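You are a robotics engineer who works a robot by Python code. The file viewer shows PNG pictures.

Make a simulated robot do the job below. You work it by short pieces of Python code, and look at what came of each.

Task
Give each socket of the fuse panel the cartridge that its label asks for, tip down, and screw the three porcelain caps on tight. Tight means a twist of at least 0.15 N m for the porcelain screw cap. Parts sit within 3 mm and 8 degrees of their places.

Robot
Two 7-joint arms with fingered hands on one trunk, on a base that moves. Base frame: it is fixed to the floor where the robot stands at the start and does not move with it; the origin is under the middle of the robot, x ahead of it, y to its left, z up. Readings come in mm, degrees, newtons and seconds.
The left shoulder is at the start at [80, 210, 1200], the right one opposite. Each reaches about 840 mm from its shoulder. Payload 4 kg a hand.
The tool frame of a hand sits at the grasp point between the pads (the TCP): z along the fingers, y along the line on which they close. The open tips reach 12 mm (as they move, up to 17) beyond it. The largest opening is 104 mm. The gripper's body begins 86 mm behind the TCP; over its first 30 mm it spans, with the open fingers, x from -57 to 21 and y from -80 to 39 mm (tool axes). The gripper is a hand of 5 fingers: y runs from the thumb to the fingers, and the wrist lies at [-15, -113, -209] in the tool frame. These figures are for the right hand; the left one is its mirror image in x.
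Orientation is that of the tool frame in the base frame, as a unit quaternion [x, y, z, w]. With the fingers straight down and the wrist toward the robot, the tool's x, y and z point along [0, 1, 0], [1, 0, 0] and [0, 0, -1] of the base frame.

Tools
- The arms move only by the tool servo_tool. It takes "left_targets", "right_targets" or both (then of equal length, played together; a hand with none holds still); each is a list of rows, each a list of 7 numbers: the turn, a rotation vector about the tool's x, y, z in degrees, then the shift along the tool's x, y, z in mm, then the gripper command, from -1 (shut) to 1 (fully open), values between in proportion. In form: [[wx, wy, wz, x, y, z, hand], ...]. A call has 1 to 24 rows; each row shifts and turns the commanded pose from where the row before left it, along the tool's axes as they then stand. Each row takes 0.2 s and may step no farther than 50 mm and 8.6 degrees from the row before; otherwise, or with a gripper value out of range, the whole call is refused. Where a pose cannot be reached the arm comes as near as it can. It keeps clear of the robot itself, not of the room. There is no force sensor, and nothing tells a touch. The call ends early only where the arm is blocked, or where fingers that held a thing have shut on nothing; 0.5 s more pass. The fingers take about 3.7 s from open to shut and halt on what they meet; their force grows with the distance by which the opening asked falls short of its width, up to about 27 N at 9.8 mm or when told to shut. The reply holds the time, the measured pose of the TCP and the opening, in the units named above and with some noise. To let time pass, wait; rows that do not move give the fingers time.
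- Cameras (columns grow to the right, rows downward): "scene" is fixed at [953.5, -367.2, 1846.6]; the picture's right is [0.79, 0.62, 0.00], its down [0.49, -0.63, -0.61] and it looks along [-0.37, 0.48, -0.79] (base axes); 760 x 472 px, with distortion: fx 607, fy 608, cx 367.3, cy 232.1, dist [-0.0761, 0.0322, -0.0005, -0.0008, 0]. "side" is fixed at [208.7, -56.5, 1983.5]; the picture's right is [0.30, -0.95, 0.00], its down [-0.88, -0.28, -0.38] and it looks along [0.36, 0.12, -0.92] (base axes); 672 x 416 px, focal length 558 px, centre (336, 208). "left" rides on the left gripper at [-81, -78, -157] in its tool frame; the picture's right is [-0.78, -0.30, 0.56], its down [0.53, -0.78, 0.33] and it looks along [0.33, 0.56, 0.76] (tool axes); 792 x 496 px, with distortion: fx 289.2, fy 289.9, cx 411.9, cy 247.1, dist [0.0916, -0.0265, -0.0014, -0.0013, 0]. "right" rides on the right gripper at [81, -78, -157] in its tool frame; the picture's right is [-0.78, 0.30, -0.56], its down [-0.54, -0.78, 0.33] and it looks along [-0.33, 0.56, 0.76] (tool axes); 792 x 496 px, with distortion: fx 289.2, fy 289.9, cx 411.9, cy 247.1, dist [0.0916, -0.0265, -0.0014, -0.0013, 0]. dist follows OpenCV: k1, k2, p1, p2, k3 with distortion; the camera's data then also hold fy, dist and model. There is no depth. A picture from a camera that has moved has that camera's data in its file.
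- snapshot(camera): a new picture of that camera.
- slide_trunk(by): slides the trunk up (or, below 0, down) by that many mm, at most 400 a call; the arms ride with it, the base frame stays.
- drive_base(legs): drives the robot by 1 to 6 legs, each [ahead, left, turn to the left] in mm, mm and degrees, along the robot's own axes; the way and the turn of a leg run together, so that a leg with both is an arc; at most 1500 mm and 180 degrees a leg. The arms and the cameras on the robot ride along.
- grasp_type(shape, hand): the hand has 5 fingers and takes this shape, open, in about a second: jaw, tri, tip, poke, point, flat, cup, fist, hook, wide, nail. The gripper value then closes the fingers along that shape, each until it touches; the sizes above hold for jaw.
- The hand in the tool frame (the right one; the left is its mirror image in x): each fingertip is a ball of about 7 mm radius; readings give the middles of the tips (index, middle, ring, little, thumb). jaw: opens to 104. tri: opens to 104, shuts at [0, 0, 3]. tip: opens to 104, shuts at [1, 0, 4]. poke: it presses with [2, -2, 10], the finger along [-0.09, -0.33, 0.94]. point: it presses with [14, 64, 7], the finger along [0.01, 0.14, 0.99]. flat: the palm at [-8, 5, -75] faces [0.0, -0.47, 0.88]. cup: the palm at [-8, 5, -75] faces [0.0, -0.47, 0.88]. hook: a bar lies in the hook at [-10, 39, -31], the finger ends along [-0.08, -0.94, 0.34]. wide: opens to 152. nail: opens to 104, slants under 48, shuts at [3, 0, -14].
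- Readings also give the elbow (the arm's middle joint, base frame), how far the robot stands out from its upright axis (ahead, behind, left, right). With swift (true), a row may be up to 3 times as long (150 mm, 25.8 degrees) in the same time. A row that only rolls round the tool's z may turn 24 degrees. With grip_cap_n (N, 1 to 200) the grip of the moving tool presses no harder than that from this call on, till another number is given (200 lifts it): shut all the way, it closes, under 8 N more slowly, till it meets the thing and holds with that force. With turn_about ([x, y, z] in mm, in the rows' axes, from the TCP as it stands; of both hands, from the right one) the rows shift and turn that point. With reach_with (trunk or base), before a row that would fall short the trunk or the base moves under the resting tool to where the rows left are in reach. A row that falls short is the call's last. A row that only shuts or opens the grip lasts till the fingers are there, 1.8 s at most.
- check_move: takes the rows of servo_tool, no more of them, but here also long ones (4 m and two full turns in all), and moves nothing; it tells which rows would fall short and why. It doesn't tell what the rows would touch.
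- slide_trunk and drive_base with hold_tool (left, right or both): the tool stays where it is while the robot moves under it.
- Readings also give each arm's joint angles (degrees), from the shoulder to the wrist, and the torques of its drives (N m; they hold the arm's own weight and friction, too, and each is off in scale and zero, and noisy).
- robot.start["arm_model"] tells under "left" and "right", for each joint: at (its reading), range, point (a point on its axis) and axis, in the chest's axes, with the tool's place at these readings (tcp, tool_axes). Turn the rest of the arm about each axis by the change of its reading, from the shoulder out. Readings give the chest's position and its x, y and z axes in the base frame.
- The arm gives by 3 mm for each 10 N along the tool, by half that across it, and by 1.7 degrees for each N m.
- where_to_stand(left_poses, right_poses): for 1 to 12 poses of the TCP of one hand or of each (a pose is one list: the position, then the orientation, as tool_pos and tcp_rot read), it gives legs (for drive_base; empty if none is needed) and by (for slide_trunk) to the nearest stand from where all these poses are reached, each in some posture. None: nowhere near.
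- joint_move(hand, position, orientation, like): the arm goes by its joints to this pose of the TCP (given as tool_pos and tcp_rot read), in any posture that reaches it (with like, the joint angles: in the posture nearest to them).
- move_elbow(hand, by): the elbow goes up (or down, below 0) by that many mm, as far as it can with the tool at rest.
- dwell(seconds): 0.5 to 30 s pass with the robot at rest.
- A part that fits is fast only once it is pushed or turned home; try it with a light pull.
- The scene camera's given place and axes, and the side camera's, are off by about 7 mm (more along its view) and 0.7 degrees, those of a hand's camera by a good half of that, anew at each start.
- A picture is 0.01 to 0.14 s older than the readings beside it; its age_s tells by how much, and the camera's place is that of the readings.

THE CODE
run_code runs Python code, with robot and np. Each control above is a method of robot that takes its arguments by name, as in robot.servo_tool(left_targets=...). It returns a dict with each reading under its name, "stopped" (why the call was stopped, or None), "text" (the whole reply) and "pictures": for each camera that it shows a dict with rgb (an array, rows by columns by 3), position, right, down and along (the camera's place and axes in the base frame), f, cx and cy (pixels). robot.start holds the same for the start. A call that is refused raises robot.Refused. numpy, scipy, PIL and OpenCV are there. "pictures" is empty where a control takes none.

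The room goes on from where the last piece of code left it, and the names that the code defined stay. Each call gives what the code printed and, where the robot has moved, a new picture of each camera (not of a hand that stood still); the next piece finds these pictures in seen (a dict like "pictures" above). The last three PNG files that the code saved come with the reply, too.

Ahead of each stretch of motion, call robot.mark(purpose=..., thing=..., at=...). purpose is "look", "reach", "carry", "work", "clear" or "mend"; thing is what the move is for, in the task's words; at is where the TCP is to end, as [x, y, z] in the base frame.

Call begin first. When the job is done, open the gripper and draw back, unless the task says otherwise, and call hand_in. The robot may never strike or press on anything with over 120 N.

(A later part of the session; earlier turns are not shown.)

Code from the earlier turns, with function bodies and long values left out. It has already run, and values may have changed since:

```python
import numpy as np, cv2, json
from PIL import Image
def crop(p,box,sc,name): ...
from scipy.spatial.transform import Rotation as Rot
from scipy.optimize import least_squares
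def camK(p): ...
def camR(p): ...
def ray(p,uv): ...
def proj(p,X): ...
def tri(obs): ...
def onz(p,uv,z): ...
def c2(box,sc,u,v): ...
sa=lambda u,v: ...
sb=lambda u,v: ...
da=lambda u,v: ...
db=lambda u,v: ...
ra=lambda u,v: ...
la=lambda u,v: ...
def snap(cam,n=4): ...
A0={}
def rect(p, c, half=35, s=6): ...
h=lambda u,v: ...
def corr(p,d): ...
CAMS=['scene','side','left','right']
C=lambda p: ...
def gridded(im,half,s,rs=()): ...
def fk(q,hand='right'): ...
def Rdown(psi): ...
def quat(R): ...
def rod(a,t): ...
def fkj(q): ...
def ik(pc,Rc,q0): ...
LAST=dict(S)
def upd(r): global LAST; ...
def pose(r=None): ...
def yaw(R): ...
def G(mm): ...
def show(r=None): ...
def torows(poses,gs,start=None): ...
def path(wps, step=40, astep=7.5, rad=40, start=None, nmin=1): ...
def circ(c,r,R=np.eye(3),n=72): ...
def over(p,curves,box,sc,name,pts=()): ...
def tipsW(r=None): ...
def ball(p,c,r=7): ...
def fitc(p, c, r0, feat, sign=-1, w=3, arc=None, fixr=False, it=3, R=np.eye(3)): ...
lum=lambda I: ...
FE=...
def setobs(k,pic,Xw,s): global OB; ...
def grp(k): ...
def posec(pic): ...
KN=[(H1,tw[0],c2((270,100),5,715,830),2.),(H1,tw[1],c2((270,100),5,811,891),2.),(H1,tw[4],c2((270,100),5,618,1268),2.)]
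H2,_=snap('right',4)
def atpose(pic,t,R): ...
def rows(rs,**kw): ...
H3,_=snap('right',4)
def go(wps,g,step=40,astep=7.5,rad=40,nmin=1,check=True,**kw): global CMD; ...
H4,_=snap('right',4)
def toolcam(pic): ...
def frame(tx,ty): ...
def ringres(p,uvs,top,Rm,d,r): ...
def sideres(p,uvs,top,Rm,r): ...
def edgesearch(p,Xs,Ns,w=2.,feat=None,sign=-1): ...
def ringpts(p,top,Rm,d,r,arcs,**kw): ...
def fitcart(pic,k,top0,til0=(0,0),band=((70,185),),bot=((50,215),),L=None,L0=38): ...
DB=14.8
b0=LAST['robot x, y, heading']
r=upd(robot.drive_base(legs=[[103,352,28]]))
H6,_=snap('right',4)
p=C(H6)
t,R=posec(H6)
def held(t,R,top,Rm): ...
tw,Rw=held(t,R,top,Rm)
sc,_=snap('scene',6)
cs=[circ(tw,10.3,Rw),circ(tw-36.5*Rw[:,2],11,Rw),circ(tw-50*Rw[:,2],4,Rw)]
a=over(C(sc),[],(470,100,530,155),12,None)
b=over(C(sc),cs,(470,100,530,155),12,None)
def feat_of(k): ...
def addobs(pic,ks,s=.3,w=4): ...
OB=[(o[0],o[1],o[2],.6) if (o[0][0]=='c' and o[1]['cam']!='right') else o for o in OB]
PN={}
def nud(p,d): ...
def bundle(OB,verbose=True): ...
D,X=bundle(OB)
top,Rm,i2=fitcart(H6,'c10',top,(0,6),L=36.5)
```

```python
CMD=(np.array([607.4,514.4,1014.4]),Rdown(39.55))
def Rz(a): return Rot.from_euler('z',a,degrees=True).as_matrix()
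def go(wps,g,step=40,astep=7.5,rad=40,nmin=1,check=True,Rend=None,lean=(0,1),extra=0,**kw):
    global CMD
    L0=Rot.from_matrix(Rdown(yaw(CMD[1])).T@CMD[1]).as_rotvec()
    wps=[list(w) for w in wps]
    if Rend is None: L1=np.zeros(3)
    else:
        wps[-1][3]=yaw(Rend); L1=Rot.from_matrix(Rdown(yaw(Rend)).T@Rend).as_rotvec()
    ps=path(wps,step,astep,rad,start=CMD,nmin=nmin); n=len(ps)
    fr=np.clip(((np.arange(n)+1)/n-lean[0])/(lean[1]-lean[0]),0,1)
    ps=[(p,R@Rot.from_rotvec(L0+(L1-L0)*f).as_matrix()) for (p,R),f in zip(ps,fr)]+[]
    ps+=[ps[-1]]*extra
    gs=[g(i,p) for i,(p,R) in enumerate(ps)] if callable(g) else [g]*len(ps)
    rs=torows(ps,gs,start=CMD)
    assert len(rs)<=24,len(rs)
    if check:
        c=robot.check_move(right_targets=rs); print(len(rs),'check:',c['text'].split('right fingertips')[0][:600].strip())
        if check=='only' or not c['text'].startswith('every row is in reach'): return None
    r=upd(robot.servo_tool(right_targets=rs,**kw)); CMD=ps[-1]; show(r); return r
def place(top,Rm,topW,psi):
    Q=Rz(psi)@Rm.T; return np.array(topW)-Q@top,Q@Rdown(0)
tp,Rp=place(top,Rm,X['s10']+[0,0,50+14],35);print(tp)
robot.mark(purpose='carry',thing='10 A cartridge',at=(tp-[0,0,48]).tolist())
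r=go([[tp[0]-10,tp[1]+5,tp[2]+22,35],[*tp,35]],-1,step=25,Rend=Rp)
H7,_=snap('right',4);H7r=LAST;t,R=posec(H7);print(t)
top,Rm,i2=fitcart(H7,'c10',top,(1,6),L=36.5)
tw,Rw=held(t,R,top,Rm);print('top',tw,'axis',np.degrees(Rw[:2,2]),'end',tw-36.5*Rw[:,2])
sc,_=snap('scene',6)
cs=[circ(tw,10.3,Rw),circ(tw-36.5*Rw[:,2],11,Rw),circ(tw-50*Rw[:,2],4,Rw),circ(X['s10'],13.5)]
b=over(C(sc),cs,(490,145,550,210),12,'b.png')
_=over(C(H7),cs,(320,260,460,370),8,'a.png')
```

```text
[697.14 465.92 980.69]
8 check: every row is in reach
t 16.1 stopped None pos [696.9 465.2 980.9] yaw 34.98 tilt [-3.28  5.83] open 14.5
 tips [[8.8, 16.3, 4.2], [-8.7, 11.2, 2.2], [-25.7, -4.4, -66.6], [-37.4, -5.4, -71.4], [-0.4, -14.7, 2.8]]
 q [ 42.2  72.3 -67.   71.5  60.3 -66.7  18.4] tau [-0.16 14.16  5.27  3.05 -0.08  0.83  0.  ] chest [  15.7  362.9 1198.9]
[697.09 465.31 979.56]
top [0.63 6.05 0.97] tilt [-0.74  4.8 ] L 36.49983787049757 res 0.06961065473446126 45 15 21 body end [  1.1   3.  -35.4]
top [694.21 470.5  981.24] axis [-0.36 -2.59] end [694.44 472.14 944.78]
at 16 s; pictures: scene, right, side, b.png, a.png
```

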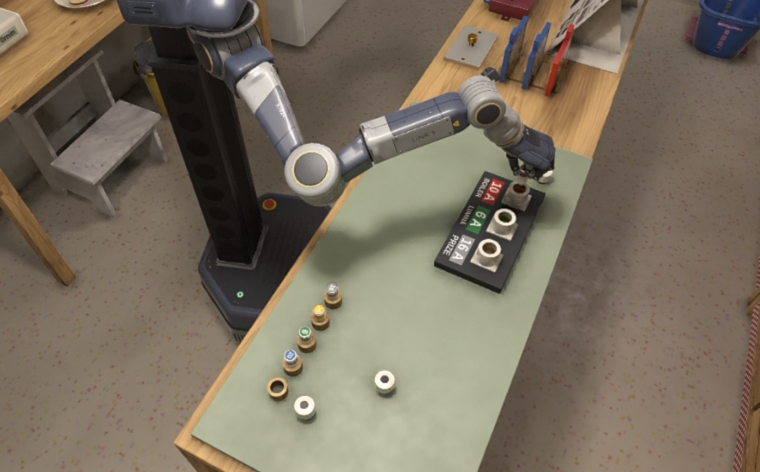

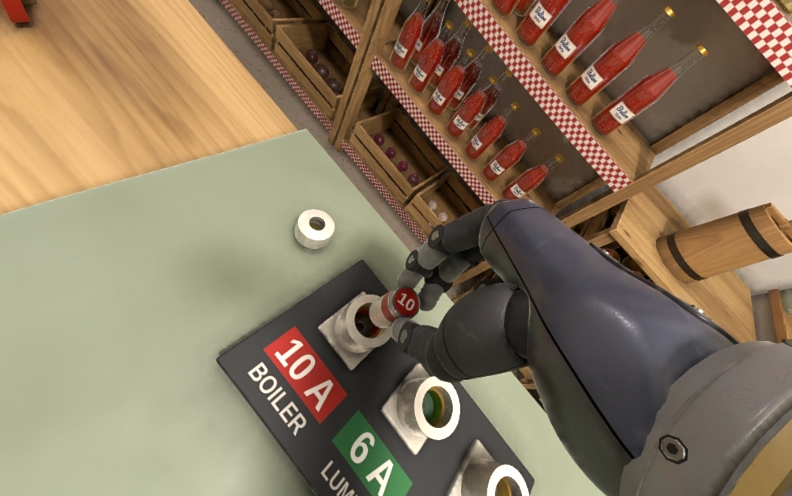

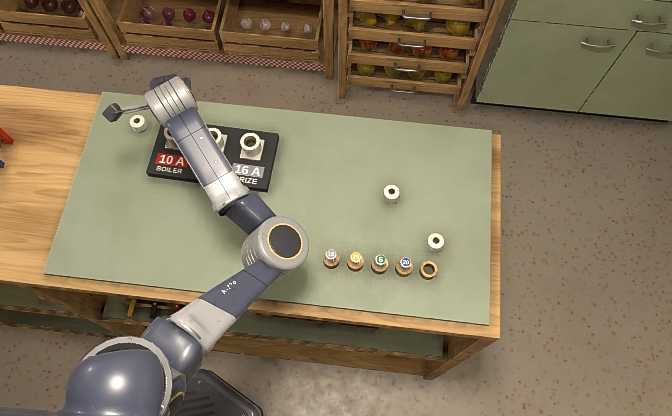

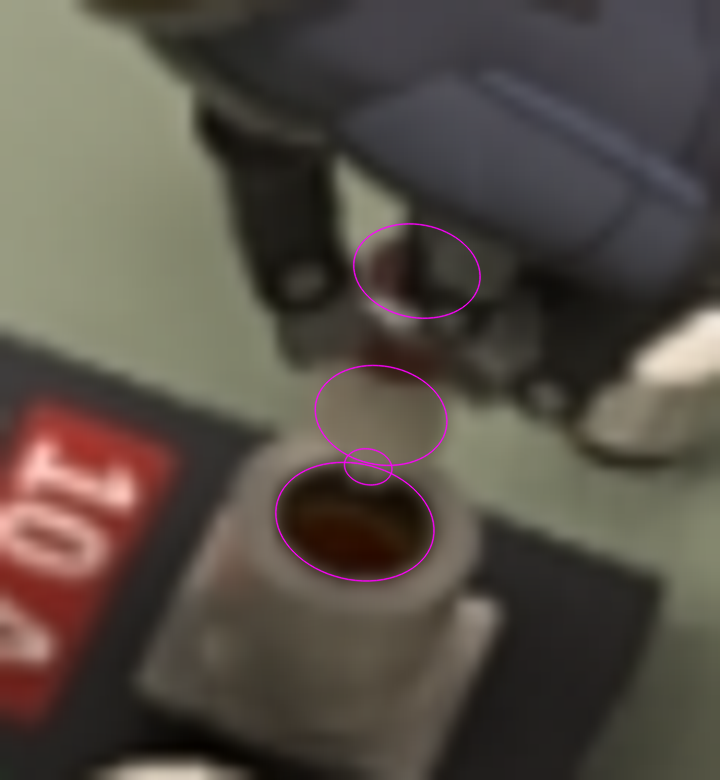

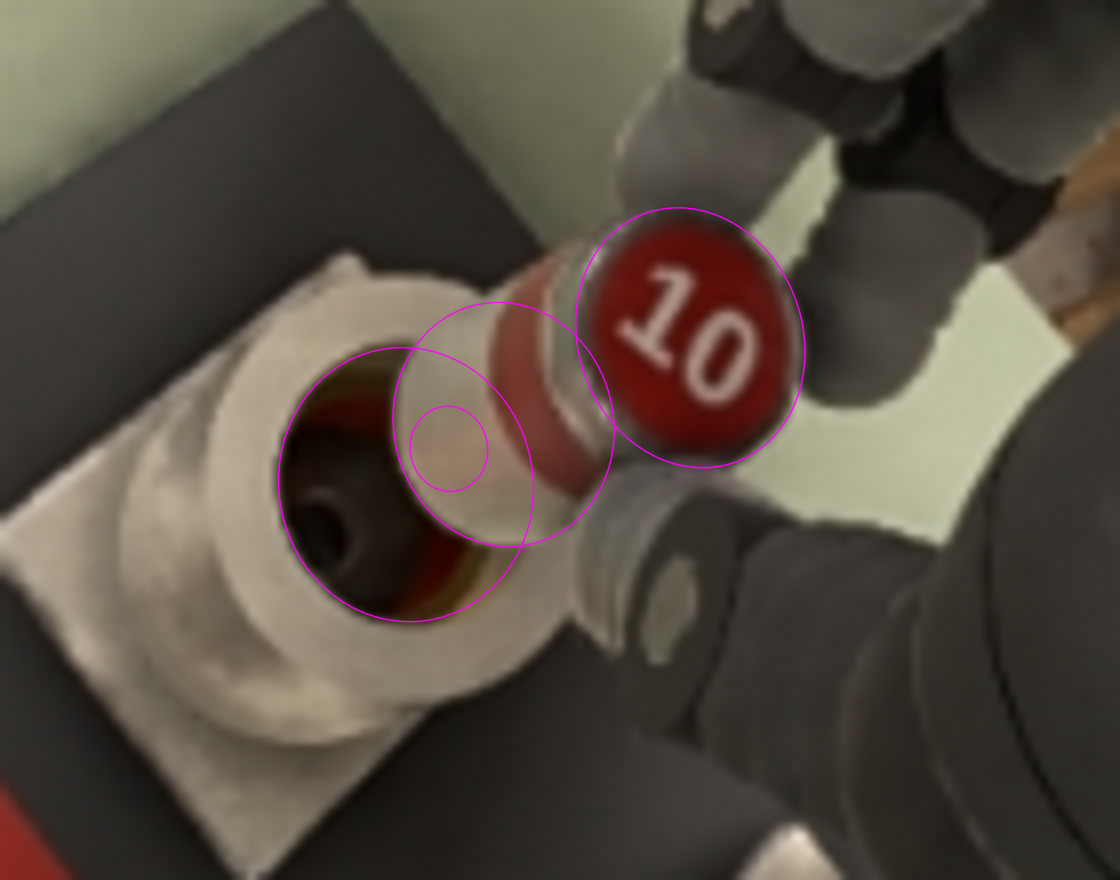

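```python
def bright(p,gam=.5):
    q=dict(p);q['rgb']=(255*(p['rgb']/255.)**gam).astype(np.uint8);return q
H7b,_=snap('right',10)
p=bright(C(H7b))
c10s=fitc(p,X['s10'],13.5,lum,1,w=3,arc=[(70,250)]);print(c10s)
c6s=fitc(p,X['s6'],13.5,lum,1,w=3);print(c6s)
o,v=ray(p,c2((320,260),8,315,535))
for z in (895,892,890,888,886,884): print(z,onz(p,c2((320,260),8,315,535),z)-c10s[0])
a=over(p,[],(345,295,400,345),14,None);b=over(p,[],(410,382,465,432),14,None)
cs=[circ(c[0]-[0,0,d],r_) for c in (c10s,c6s) for d,r_ in((0,13.5),(12,13.5),(20,13.5))]
a2=over(p,cs,(345,295,400,345),14,None);b2=over(p,cs,(410,382,465,432),14,None)
Image.fromarray(np.vstack([np.hstack([a,b]),np.hstack([a2,b2])])).save('a.png')
```

```text
(array([695.61, 471.87, 918.37]), np.float64(13.932873456781248), np.float64(0.09016164159880091), 45)
(array([708.68, 388.31, 918.37]), np.float64(13.837339480074048), np.float64(0.09926904428990824), 72)
895 [ -2.58   0.39 -23.37]
892 [ -1.42   0.36 -26.37]
890 [ -0.64   0.35 -28.37]
888 [  0.13   0.33 -30.37]
886 [  0.91   0.32 -32.37]
884 [  1.68   0.3  -34.37]
at 16 s; pictures: a.png
```

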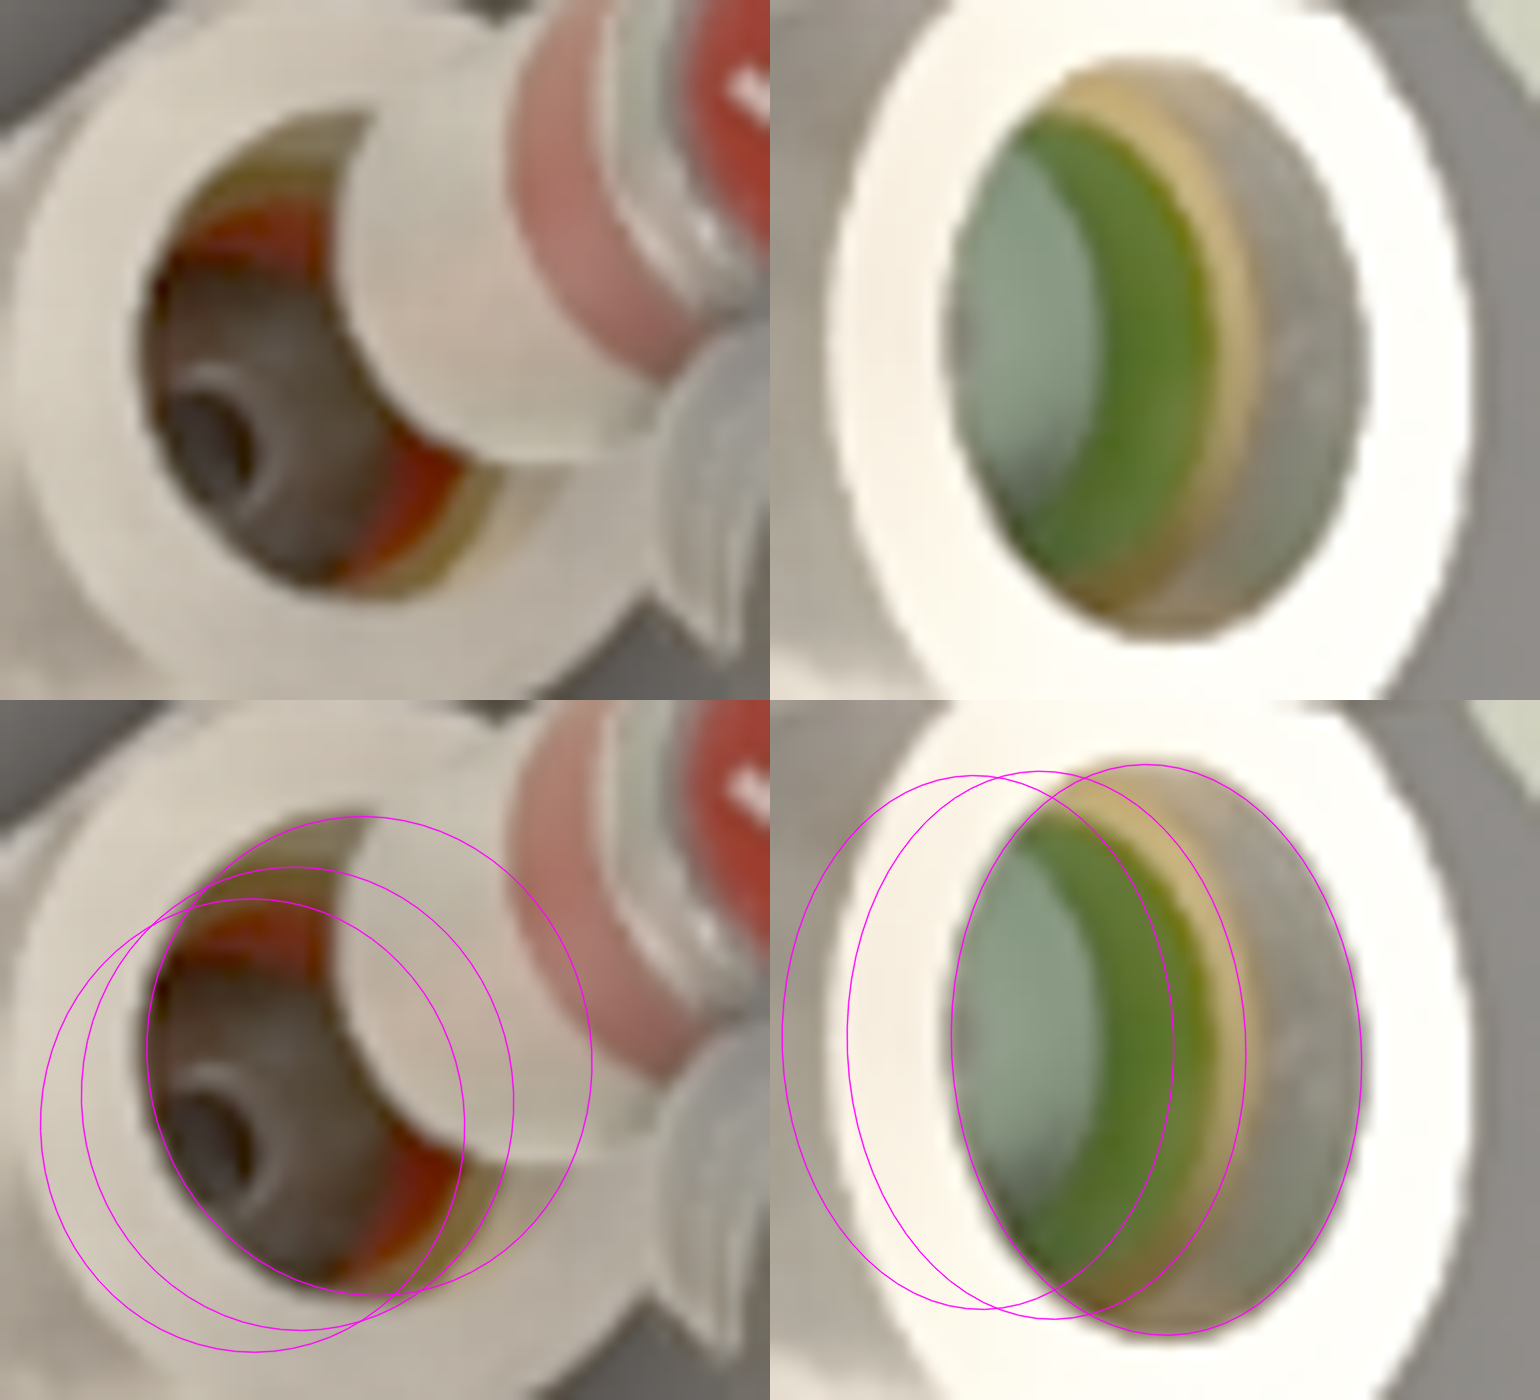

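```python
def place_rel(pic,top,Rm,topW,psi):
    # target for the command, corrected by the offset between command and this picture's pose
    tp,Rp=place(top,Rm,topW,psi); t,R=posec(pic); return tp+(CMD[0]-t),Rp
s=np.array([695.3,472.05,X['s10'][2]])
tp,Rp=place_rel(H7,top,Rm,s+[0,0,18],35);print(tp)
r=go([[tp[0],tp[1],tp[2]+30,35],[*tp,35]],-1,step=8,Rend=Rp,lean=(0,.4),rad=5)
H8,_=snap('right',6);t,R=posec(H8);print(t)
def disc(pic,k,top,Rm):
    c,r_,e,n=fitc(toolcam(pic),top,8.85,FE[k],w=4,R=Rm);print('disc shift in hand',c-top,'r',round(r_,2),n);return c
c=disc(H8,'c10',top,Rm)
tw,Rw=held(t,R,top,Rm);print('top',tw)
sc,_=snap('scene',6)
cs=[circ(tw,10.3,Rw),circ(X['s10'],13.8)]
b=over(C(sc),cs,(490,155,550,215),12,'b.png')
_=over(bright(C(H8),.7),cs,(340,260,460,360),8,'a.png')
```

```text
[698.23 467.41 936.03]
9 check: every row is in reach
t 18.2 stopped None pos [698.9 467.7 942.1] yaw 34.95 tilt [-3.42  3.59] open 13.2
 tips [[8.7, 15.3, 3.7], [-9.3, 6.7, 0.7], [-25.7, -4.4, -66.6], [-37.4, -5.4, -71.4], [-0.5, -15.2, 3.0]]
 q [ 40.7  69.9 -70.2  68.6  57.9 -63.7  18. ] tau [-0.83 10.48  2.33  1.12 -0.23  0.33 -0.14] chest [  14.4  362.8 1199.8]
[697.35 466.49 941.21]
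disc shift in hand [-0.6  -0.3   0.02] r 8.96 72
top [694.46 471.74 942.7 ]
at 18 s; pictures: scene, right, side, b.png, a.png
```

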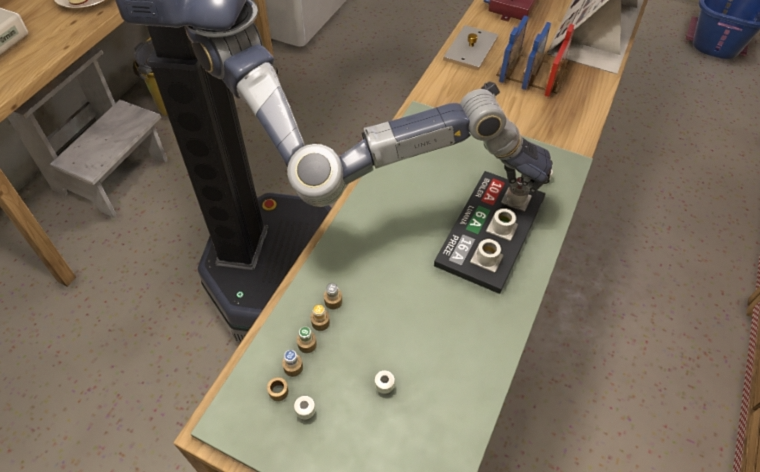

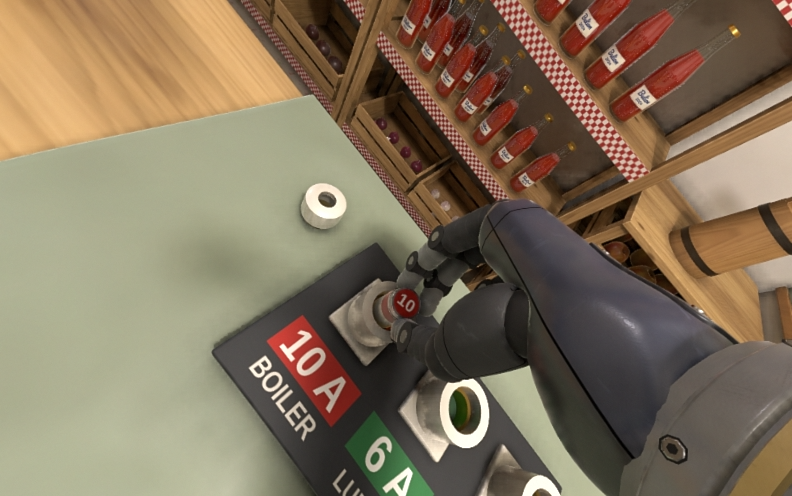

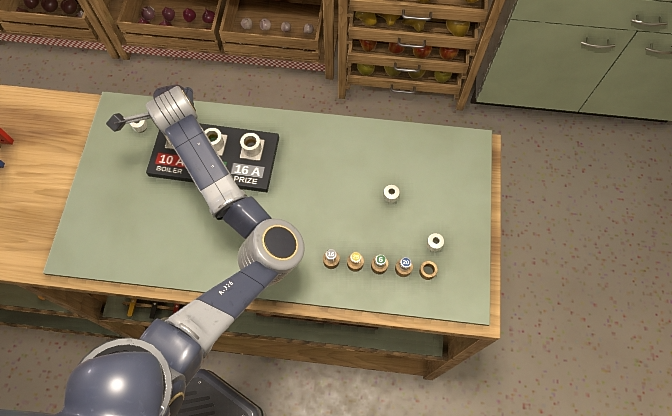

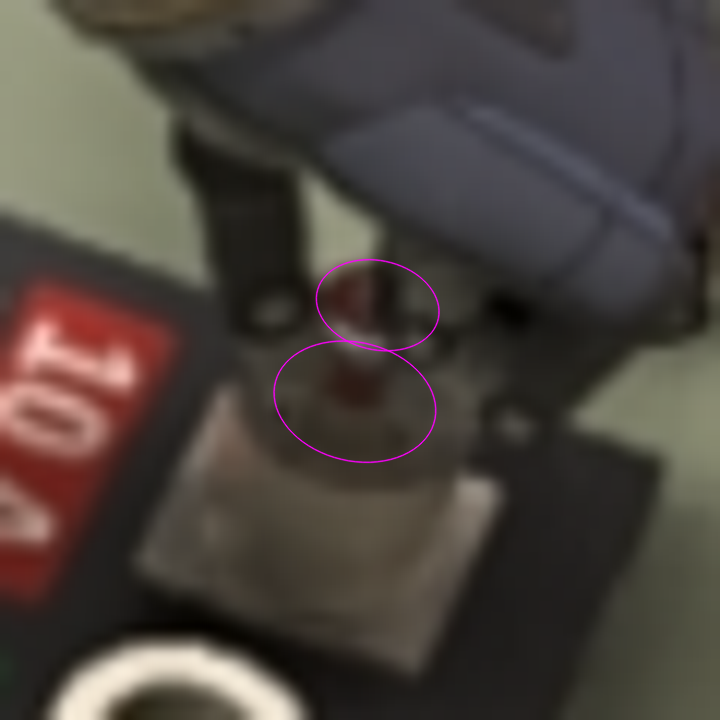

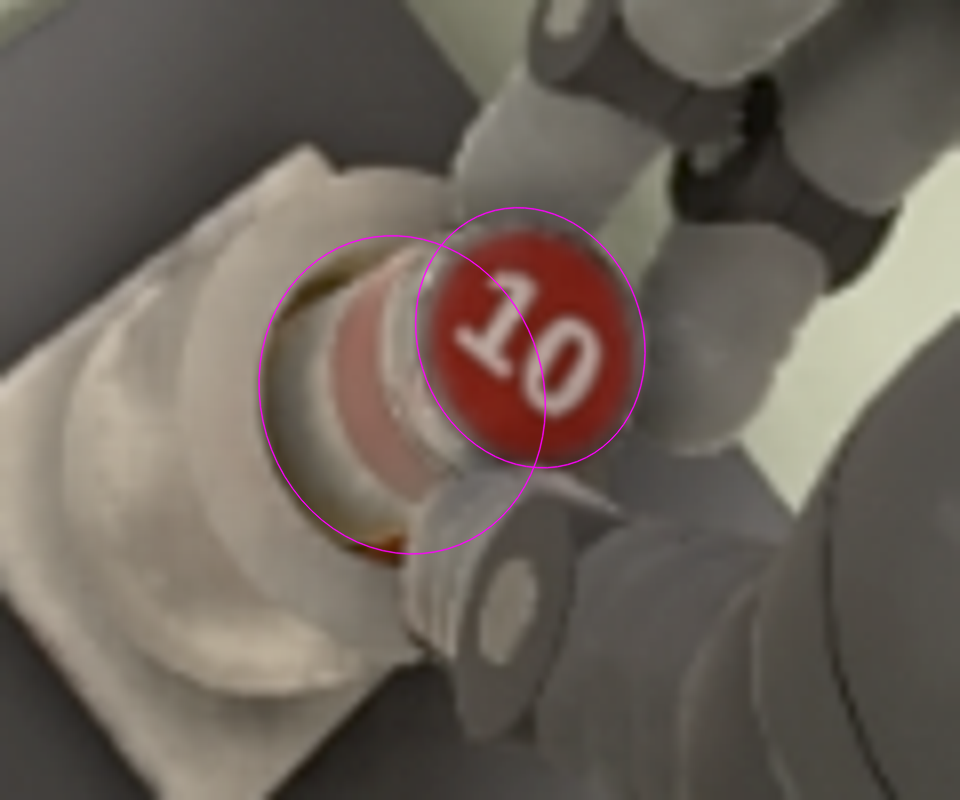

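```python
H8,_=snap('right',12)
p=bright(C(H8),.7)
so=fitc(p,X['s10'],13.8,lum,1,w=2,arc=[(90,230)],fixr=True);print('mouth',so)
print('s6',fitc(p,X['s6'],13.8,lum,1,w=3),X['s6']);print('wL',fitc(p,X['wL'],7.1,lum,1,w=3),X['wL'])
print('outer',fitc(p,X['s10'],21,lum,-1,w=2,arc=[(100,240)]))
p=C(H8)
for z in (941,942,943,944):
    c,r_,e,n=fitc(p,[*tw[:2],z],8.85,FE['c10'],w=3)
    E=ringpts(p,c,np.eye(3),DB,11,[(110,220)],w=3,feat=FE['c10'])
    s_=least_squares(lambda x:ringres(p,E,c,frame(*x),DB,11),[0,0])
    print(z,c-so[0],r_,'lean',s_.x,'end',c-36.5*frame(*s_.x)[:,2]-so[0])
def wrench(r1,r0):
    q=np.array(r1['right_joint angles']);_,_,J,_,_=fkj(q);J=J.copy();J[:3]/=1000
    dt=np.array(r1['right_joint torques'])-r0['right_joint torques'];W=1/np.array([.4,.6,.3,.25,.08,.06,.06])
    Rch=np.array(r1['chest axes']).T
    F=np.linalg.lstsq(J[:3].T*W[:,None],-dt*W,rcond=None)[0];return Rch@F
print('force on hand',wrench(LAST,H7r))
q=bright(C(H8),.55)
Image.fromarray(np.hstack([rect(q,so[0],25,14),gridded(rect(q,so[0],25,14),25,14,[11,13.8])])).save('a.png')
```

```text
mouth (array([694.5 , 471.14, 918.37]), np.float64(13.8), np.float64(0.09457940328064662), 35)
s6 (array([708.14, 387.5 , 918.37]), np.float64(13.818486784106325), np.float64(0.08714367676340373), 72) [708.71 387.96 918.37]
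wL (array([707.3 , 574.48, 891.58]), np.float64(7.237161057854134), np.float64(0.09132724879270793), 72) [707.6  575.76 891.58]
outer (array([695.49, 470.7 , 918.37]), np.float64(21.728743523861233), np.float64(0.10976423683604253), 26)
941 [ 0.66 -0.13 22.63] 9.072535330417535 lean [-0.1  -1.68] end [  0.72   0.94 -13.85]
942 [ 0.06 -0.06 23.63] 9.017087258653001 lean [-0.85 -1.51] end [  0.61   0.9  -12.85]
943 [-0.53  0.01 24.63] 8.961662745654579 lean [-1.52 -1.33] end [  0.44   0.86 -11.84]
944 [-1.13  0.08 25.63] 8.904575647598016 lean [-2.1  -1.13] end [  0.21   0.8  -10.83]
force on hand [-2.57 -2.13 10.19]
at 18 s; pictures: a.png
```

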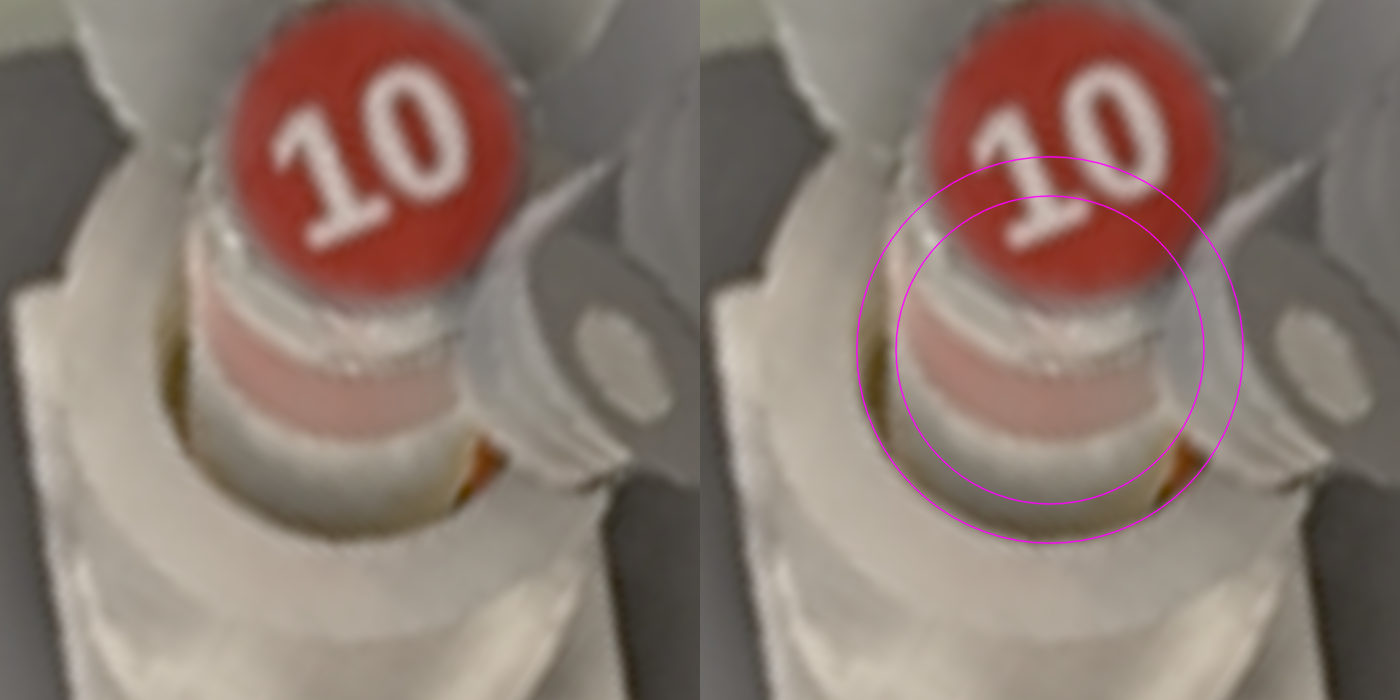

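```python
def seq(ps,g,**kw):
    global CMD
    rs=torows(ps,g if isinstance(g,list) else [g]*len(ps),start=CMD)
    r=upd(robot.servo_tool(right_targets=rs,**kw)); CMD=ps[-1]; show(r); return r
p0,R0=CMD; R1=frame(0,.8)@R0; d=np.array([-.3,-.5,0])
r=seq([(p0+[0,0,6],R0),(p0+d+[0,0,8],R1),(p0+d+[0,0,6],R1),(p0+d+[0,0,3],R1),(p0+d+[0,0,1],R1)],-1)
def status(k,sk,ref):
    pic,_=snap('right',8);t,R=posec(pic);print('cmd',CMD[0],'cam',t,'force',wrench(LAST,ref))
    p=C(pic);tw,Rw=held(t,R,top,Rm)
    vd=np.degrees(np.arctan2(*(p['position']-X[sk])[1::-1]))
    so=fitc(bright(p,.7),X[sk],13.8,lum,1,w=2,arc=[(vd-80,vd+55)],fixr=True);print('mouth',so)
    c,r_,e,n=fitc(p,tw,8.85,FE[k],w=3);print('top rel',c-so[0],r_)
    q=bright(p,.55)
    Image.fromarray(np.hstack([rect(q,so[0],25,14),gridded(rect(q,so[0],25,14),25,14,[11,13.8])])).save('a.png')
    return pic
H9=status('c10','s10',H7r)
```

```text
t 19.6 stopped None pos [698.6 467.5 937.5] yaw 35.07 tilt [-3.49  2.72] open 12.6
 tips [[9.6, 16.1, 4.0], [-9.1, 8.2, 0.6], [-25.7, -4.4, -66.6], [-37.4, -5.4, -71.4], [-0.2, -14.0, 3.2]]
 q [ 40.5  69.7 -70.4  68.8  57.2 -64.2  18.3] tau [-0.08 14.08  4.55  3.79 -0.2   0.81  0.04] chest [  15.6  362.4 1198.8]
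cmd [697.93 466.91 937.03] cam [696.45 466.21 937.11] force [0.06 0.   0.15]
mouth (array([693.93, 470.57, 918.37]), np.float64(13.8), np.float64(0.007121470957798692), 34)
top rel [-0.54  1.27 20.16] 8.880202268404751
at 20 s; pictures: scene, right, side, a.png
```

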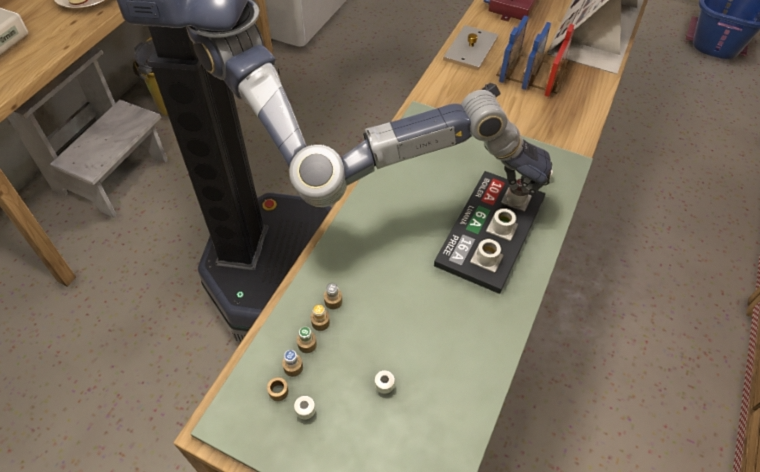

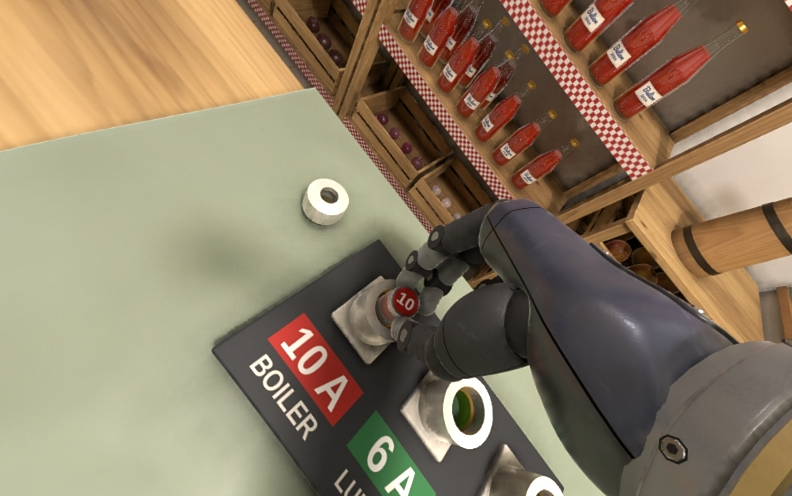

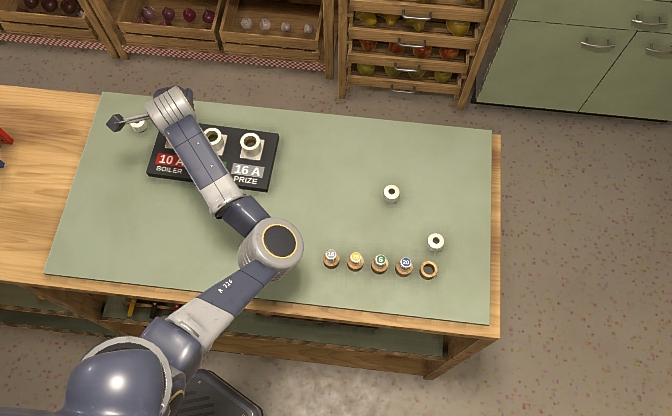

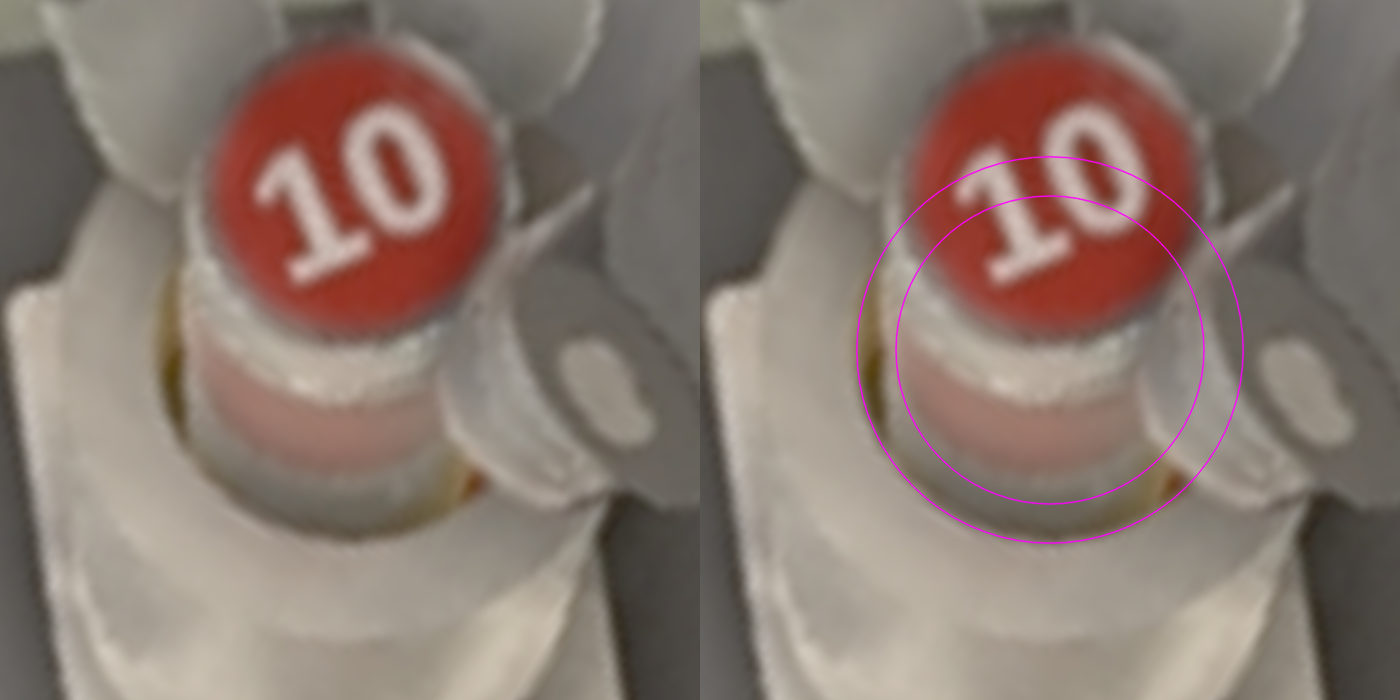

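```python
p0,R0=CMD
r=seq([(p0+[.2,-.7,-2.5],R0),(p0+[.3,-1,-5],R0)],-1);print(wrench(LAST,H7r))
robot.mark(purpose='clear',thing='10 A cartridge',at=[698,466,975])
r=seq([CMD],G(44))
H10,_=snap('right',8);p=C(H10)
def seat(pic,k,sk):
    p=C(pic);vd=np.degrees(np.arctan2(*(p['position']-X[sk])[1::-1]))
    so=fitc(bright(p,.7),X[sk],13.8,lum,1,w=2,arc=[(vd-80,vd+60)],fixr=True);print('mouth',so)
    for dz in (8,10,12,14,16):
        c,r_,e,n=fitc(p,so[0]+[0,0,dz],8.85,FE[k],w=3.5);print('top rel',c-so[0],round(r_,2),n)
    q=bright(p,.55)
    Image.fromarray(np.hstack([rect(q,so[0],25,14),gridded(rect(q,so[0],25,14),25,14,[11,13.8])])).save('a.png')
seat(H10,'c10','s10')
```

```text
t 20.3 stopped None pos [698.3 465.8 935.6] yaw 35.11 tilt [-3.33  3.02] open 12.7
 tips [[9.6, 16.1, 4.0], [-9.1, 6.3, 1.4], [-25.7, -4.4, -66.6], [-37.4, -5.4, -71.4], [-0.2, -14.0, 3.2]]
 q [ 40.7  69.4 -70.3  68.7  57.1 -63.7  18. ] tau [ 0.16 11.1   3.27  2.69 -0.14  0.12 -0.17] chest [  15.2  363.  1199.8]
[0.53 0.57 4.96]
t 22.0 stopped None pos [697.1 464.3 932.5] yaw 34.97 tilt [-3.39  2.67] open 42.7
 tips [[8.3, 29.1, 4.1], [-9.0, 28.4, 4.6], [-25.0, -6.5, -55.9], [-37.1, -6.7, -62.9], [-0.3, -29.9, 2.9]]
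 q [ 40.7  69.2 -70.5  68.7  56.9 -63.7  18. ] tau [-0.24 13.26  4.98  3.05 -0.19  0.8  -0.04] chest [  15.5  362.6 1199.7]
mouth (array([695.29, 470.69, 918.37]), np.float64(13.8), np.float64(0.011674339140975043), 35)
top rel [-2.88  0.41  8.  ] 9.81 50
top rel [ 3.48  0.87 10.  ] 6.79 48
top rel [ 4.46 -0.69 12.  ] 9.19 72
top rel [ 3.25 -0.54 14.  ] 9.08 72
top rel [ 2.02 -0.39 16.  ] 8.97 72
at 22 s; pictures: scene, right, side, a.png
```

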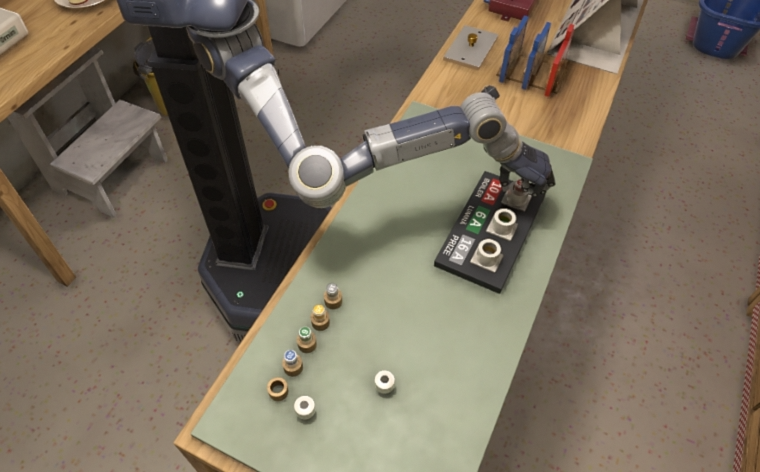

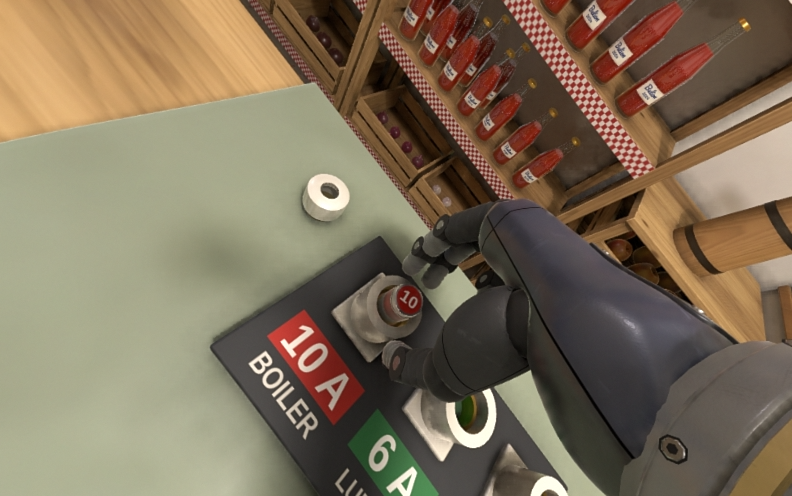

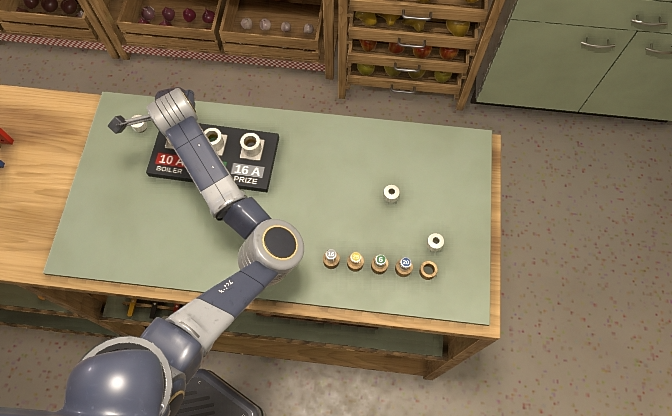

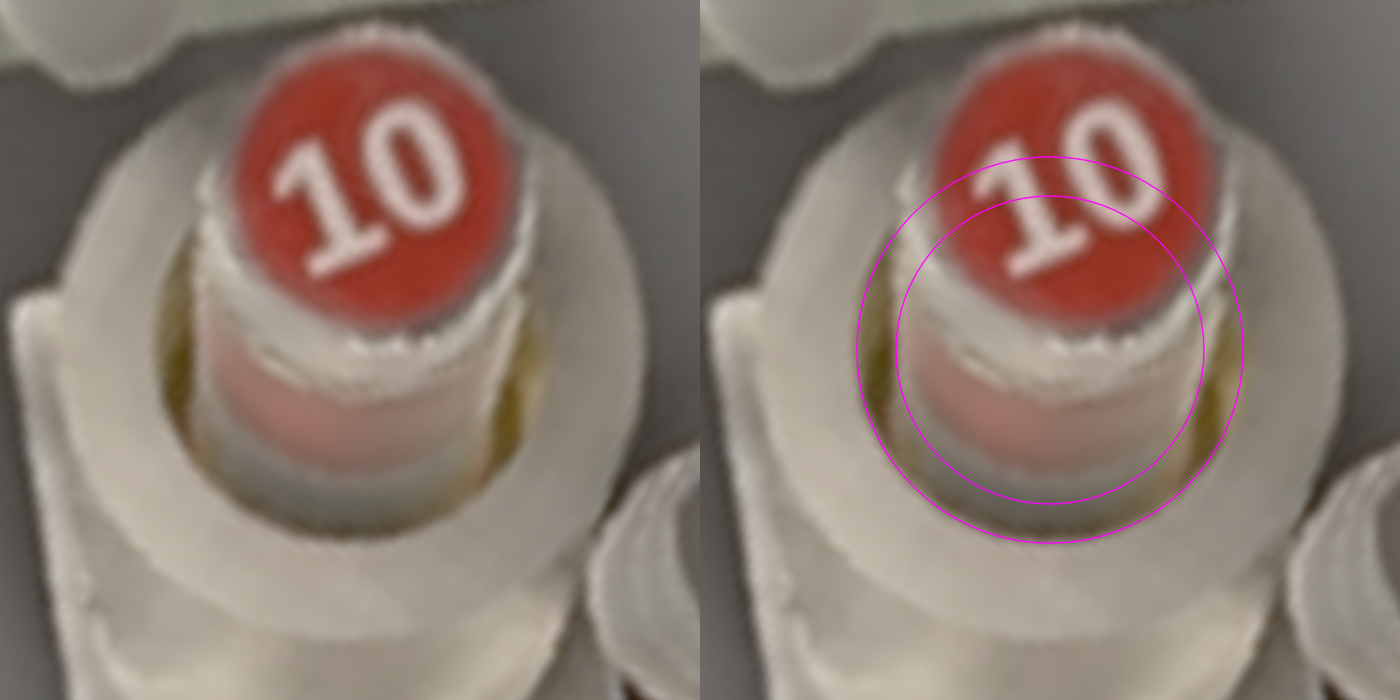

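```python
c=X['c6'];robot.mark(purpose='reach',thing='6 A cartridge',at=(c-[0,0,6]).tolist())
r=go([[697,466,1005,33],[c[0]+5,c[1]+15,990,-5],[c[0],c[1],938,-5]],G(44),step=45,rad=40,lean=(.1,.6))
def look(ks,target=None):
    pic,_=snap('right',6);t,R=posec(pic);print('cmd',CMD[0],'cam',t,'yaw %.2f'%yaw(R));out={}
    for k in ks:
        r0,f,sg=feat_of(k); c,r_,e,n=fitc(C(pic),X[k],r0,f,sg,w=4); out[k]=c
        print(k,c,'d',(c-X[k])[:2],'r %.2f e %.2f n %d'%(r_,e,n),'rel',c-t)
    return pic,t,out
if r: H11,t,o=look(['c6','c25','c20','wM','wR'])
```

```text
17 check: every row is in reach
t 25.8 stopped None pos [555.1 -40.1 938.8] yaw -4.94 tilt [-0.09 -0.24] open 42.7
 tips [[8.3, 29.1, 4.1], [-9.0, 28.4, 4.6], [-25.3, -7.0, -54.6], [-36.0, -7.7, -61.7], [-0.3, -29.9, 2.9]]
 q [101.1  39.3 -37.4  96.6  39.8 -90.7 -15.7] tau [ 0.13 10.04  1.99  5.11  0.17  0.78 -0.01] chest [  14.8  361.8 1199.1]
cmd [554.53 -39.67 938.  ] cam [554.88 -41.6  937.53] yaw -5.10
c6 [553.78 -39.75 910.3 ] d [-0.75 -0.08] r 8.79 e 0.09 n 72 rel [ -1.1    1.85 -27.23]
c25 [544.48   9.25 910.3 ] d [-0.54 -0.2 ] r 8.89 e 0.00 n 72 rel [-10.4   50.86 -27.23]
c20 [563.3  -89.08 910.3 ] d [-0.84 -0.28] r 9.06 e 0.01 n 36 rel [  8.43 -47.48 -27.23]
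wM [712.44 -20.14 891.58] d [-0.84 -0.24] r 7.11 e 0.09 n 72 rel [157.56  21.47 -45.94]
wR [ 633.24 -136.81  891.58] d [-0.88 -0.37] r 7.42 e 0.13 n 36 rel [ 78.36 -95.21 -45.94]
at 26 s; pictures: scene, right, side
```

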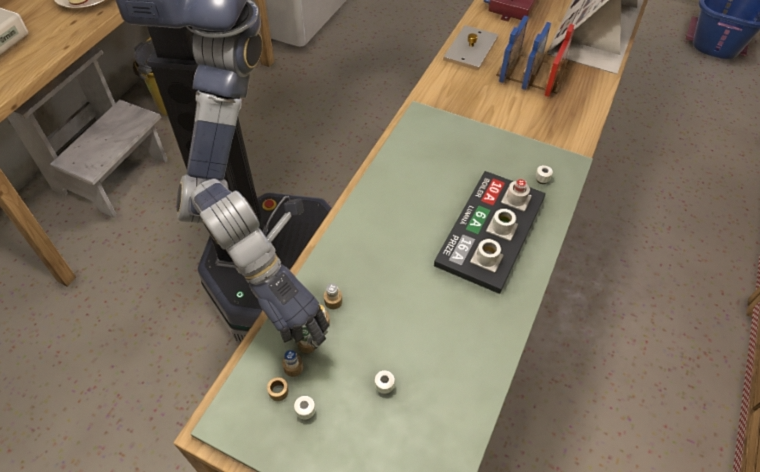

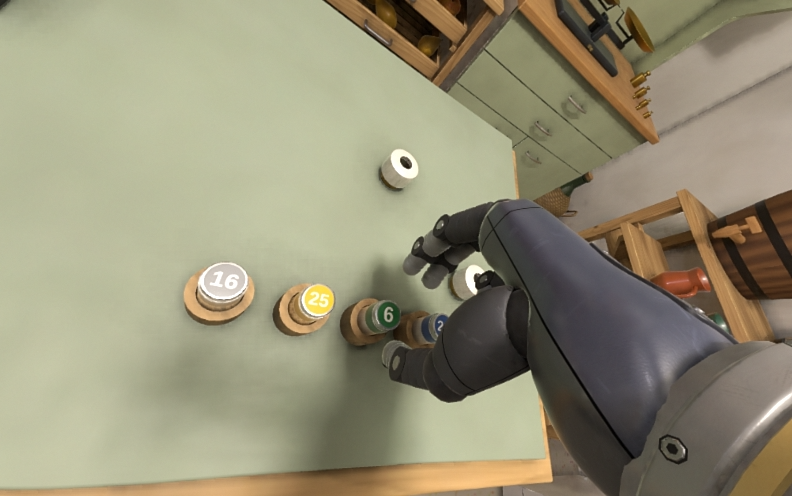

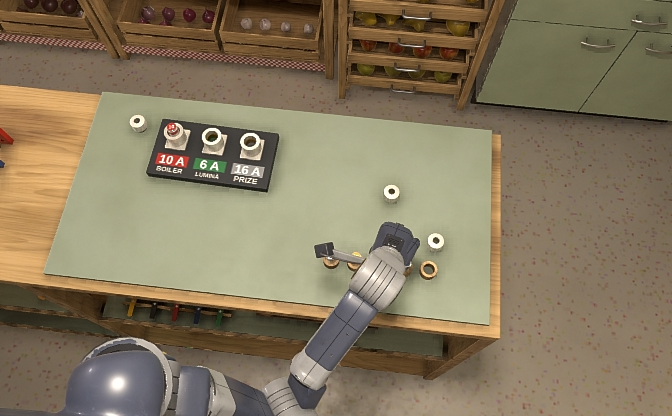

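```python
tg=CMD[0]+(o['c6']-t)+[0,0,-6.3]
r=go([[*tg,-5]],G(38),step=18,check=False)
REF=LAST
r=seq([CMD],-1,grip_cap_n=8)
H12,t,o=look(['c6','c25','wM'])
def tipcircle(r=None):
    T=np.array((r or LAST)['right_fingertips'])[[0,1,4],:2]
    s=least_squares(lambda x:np.linalg.norm(T-x[:2],axis=1)-x[2],[0,0,18]);return s.x
print(tipcircle());crop(H12,(340,250,470,360),7,'a.png')
```

```text
t 27.0 stopped None pos [555.3 -38.5 904.5] yaw -4.94 tilt [-0.17 -0.15] open 38.7
 tips [[8.9, 25.8, 3.8], [-8.7, 26.0, 4.1], [-25.3, -7.0, -54.6], [-36.0, -7.7, -61.7], [0.2, -26.4, 3.3]]
 q [ 95.2  31.9 -28.8  95.5  33.3 -89.1 -22.5] tau [ 0.03  9.47  1.72  4.97  0.23  0.76 -0.04] chest [  14.8  362.3 1199.4]
t 28.9 stopped None pos [555.1 -38.8 904.5] yaw -4.94 tilt [-0.17 -0.15] open 16.1
 tips [[8.7, 12.7, 4.6], [-7.6, 12.2, 3.9], [-25.3, -7.2, -60.8], [-36.5, -8.4, -66.4], [0.1, -17.5, 3.2]]
 q [ 95.2  31.9 -28.8  95.6  33.3 -89.1 -22.5] tau [-0.11  9.68  1.84  5.42  0.37  0.7  -0.06] chest [  14.8  362.2 1199.4]
cmd [553.43 -37.82 904.47] cam [553.61 -38.66 905.53] yaw -5.03
c6 [552.77 -39.35 910.3 ] d [-1.76  0.32] r 8.99 e 0.11 n 72 rel [-0.84 -0.69  4.77]
c25 [544.43   9.61 910.3 ] d [-0.59  0.16] r 8.99 e 0.01 n 72 rel [-9.18 48.27  4.77]
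wM [713.79 -19.98 891.58] d [ 0.51 -0.09] r 7.21 e 0.10 n 72 rel [160.18  18.68 -13.95]
[ 0.98 -1.42 16.1 ]
at 29 s; pictures: scene, right, side, a.png
```

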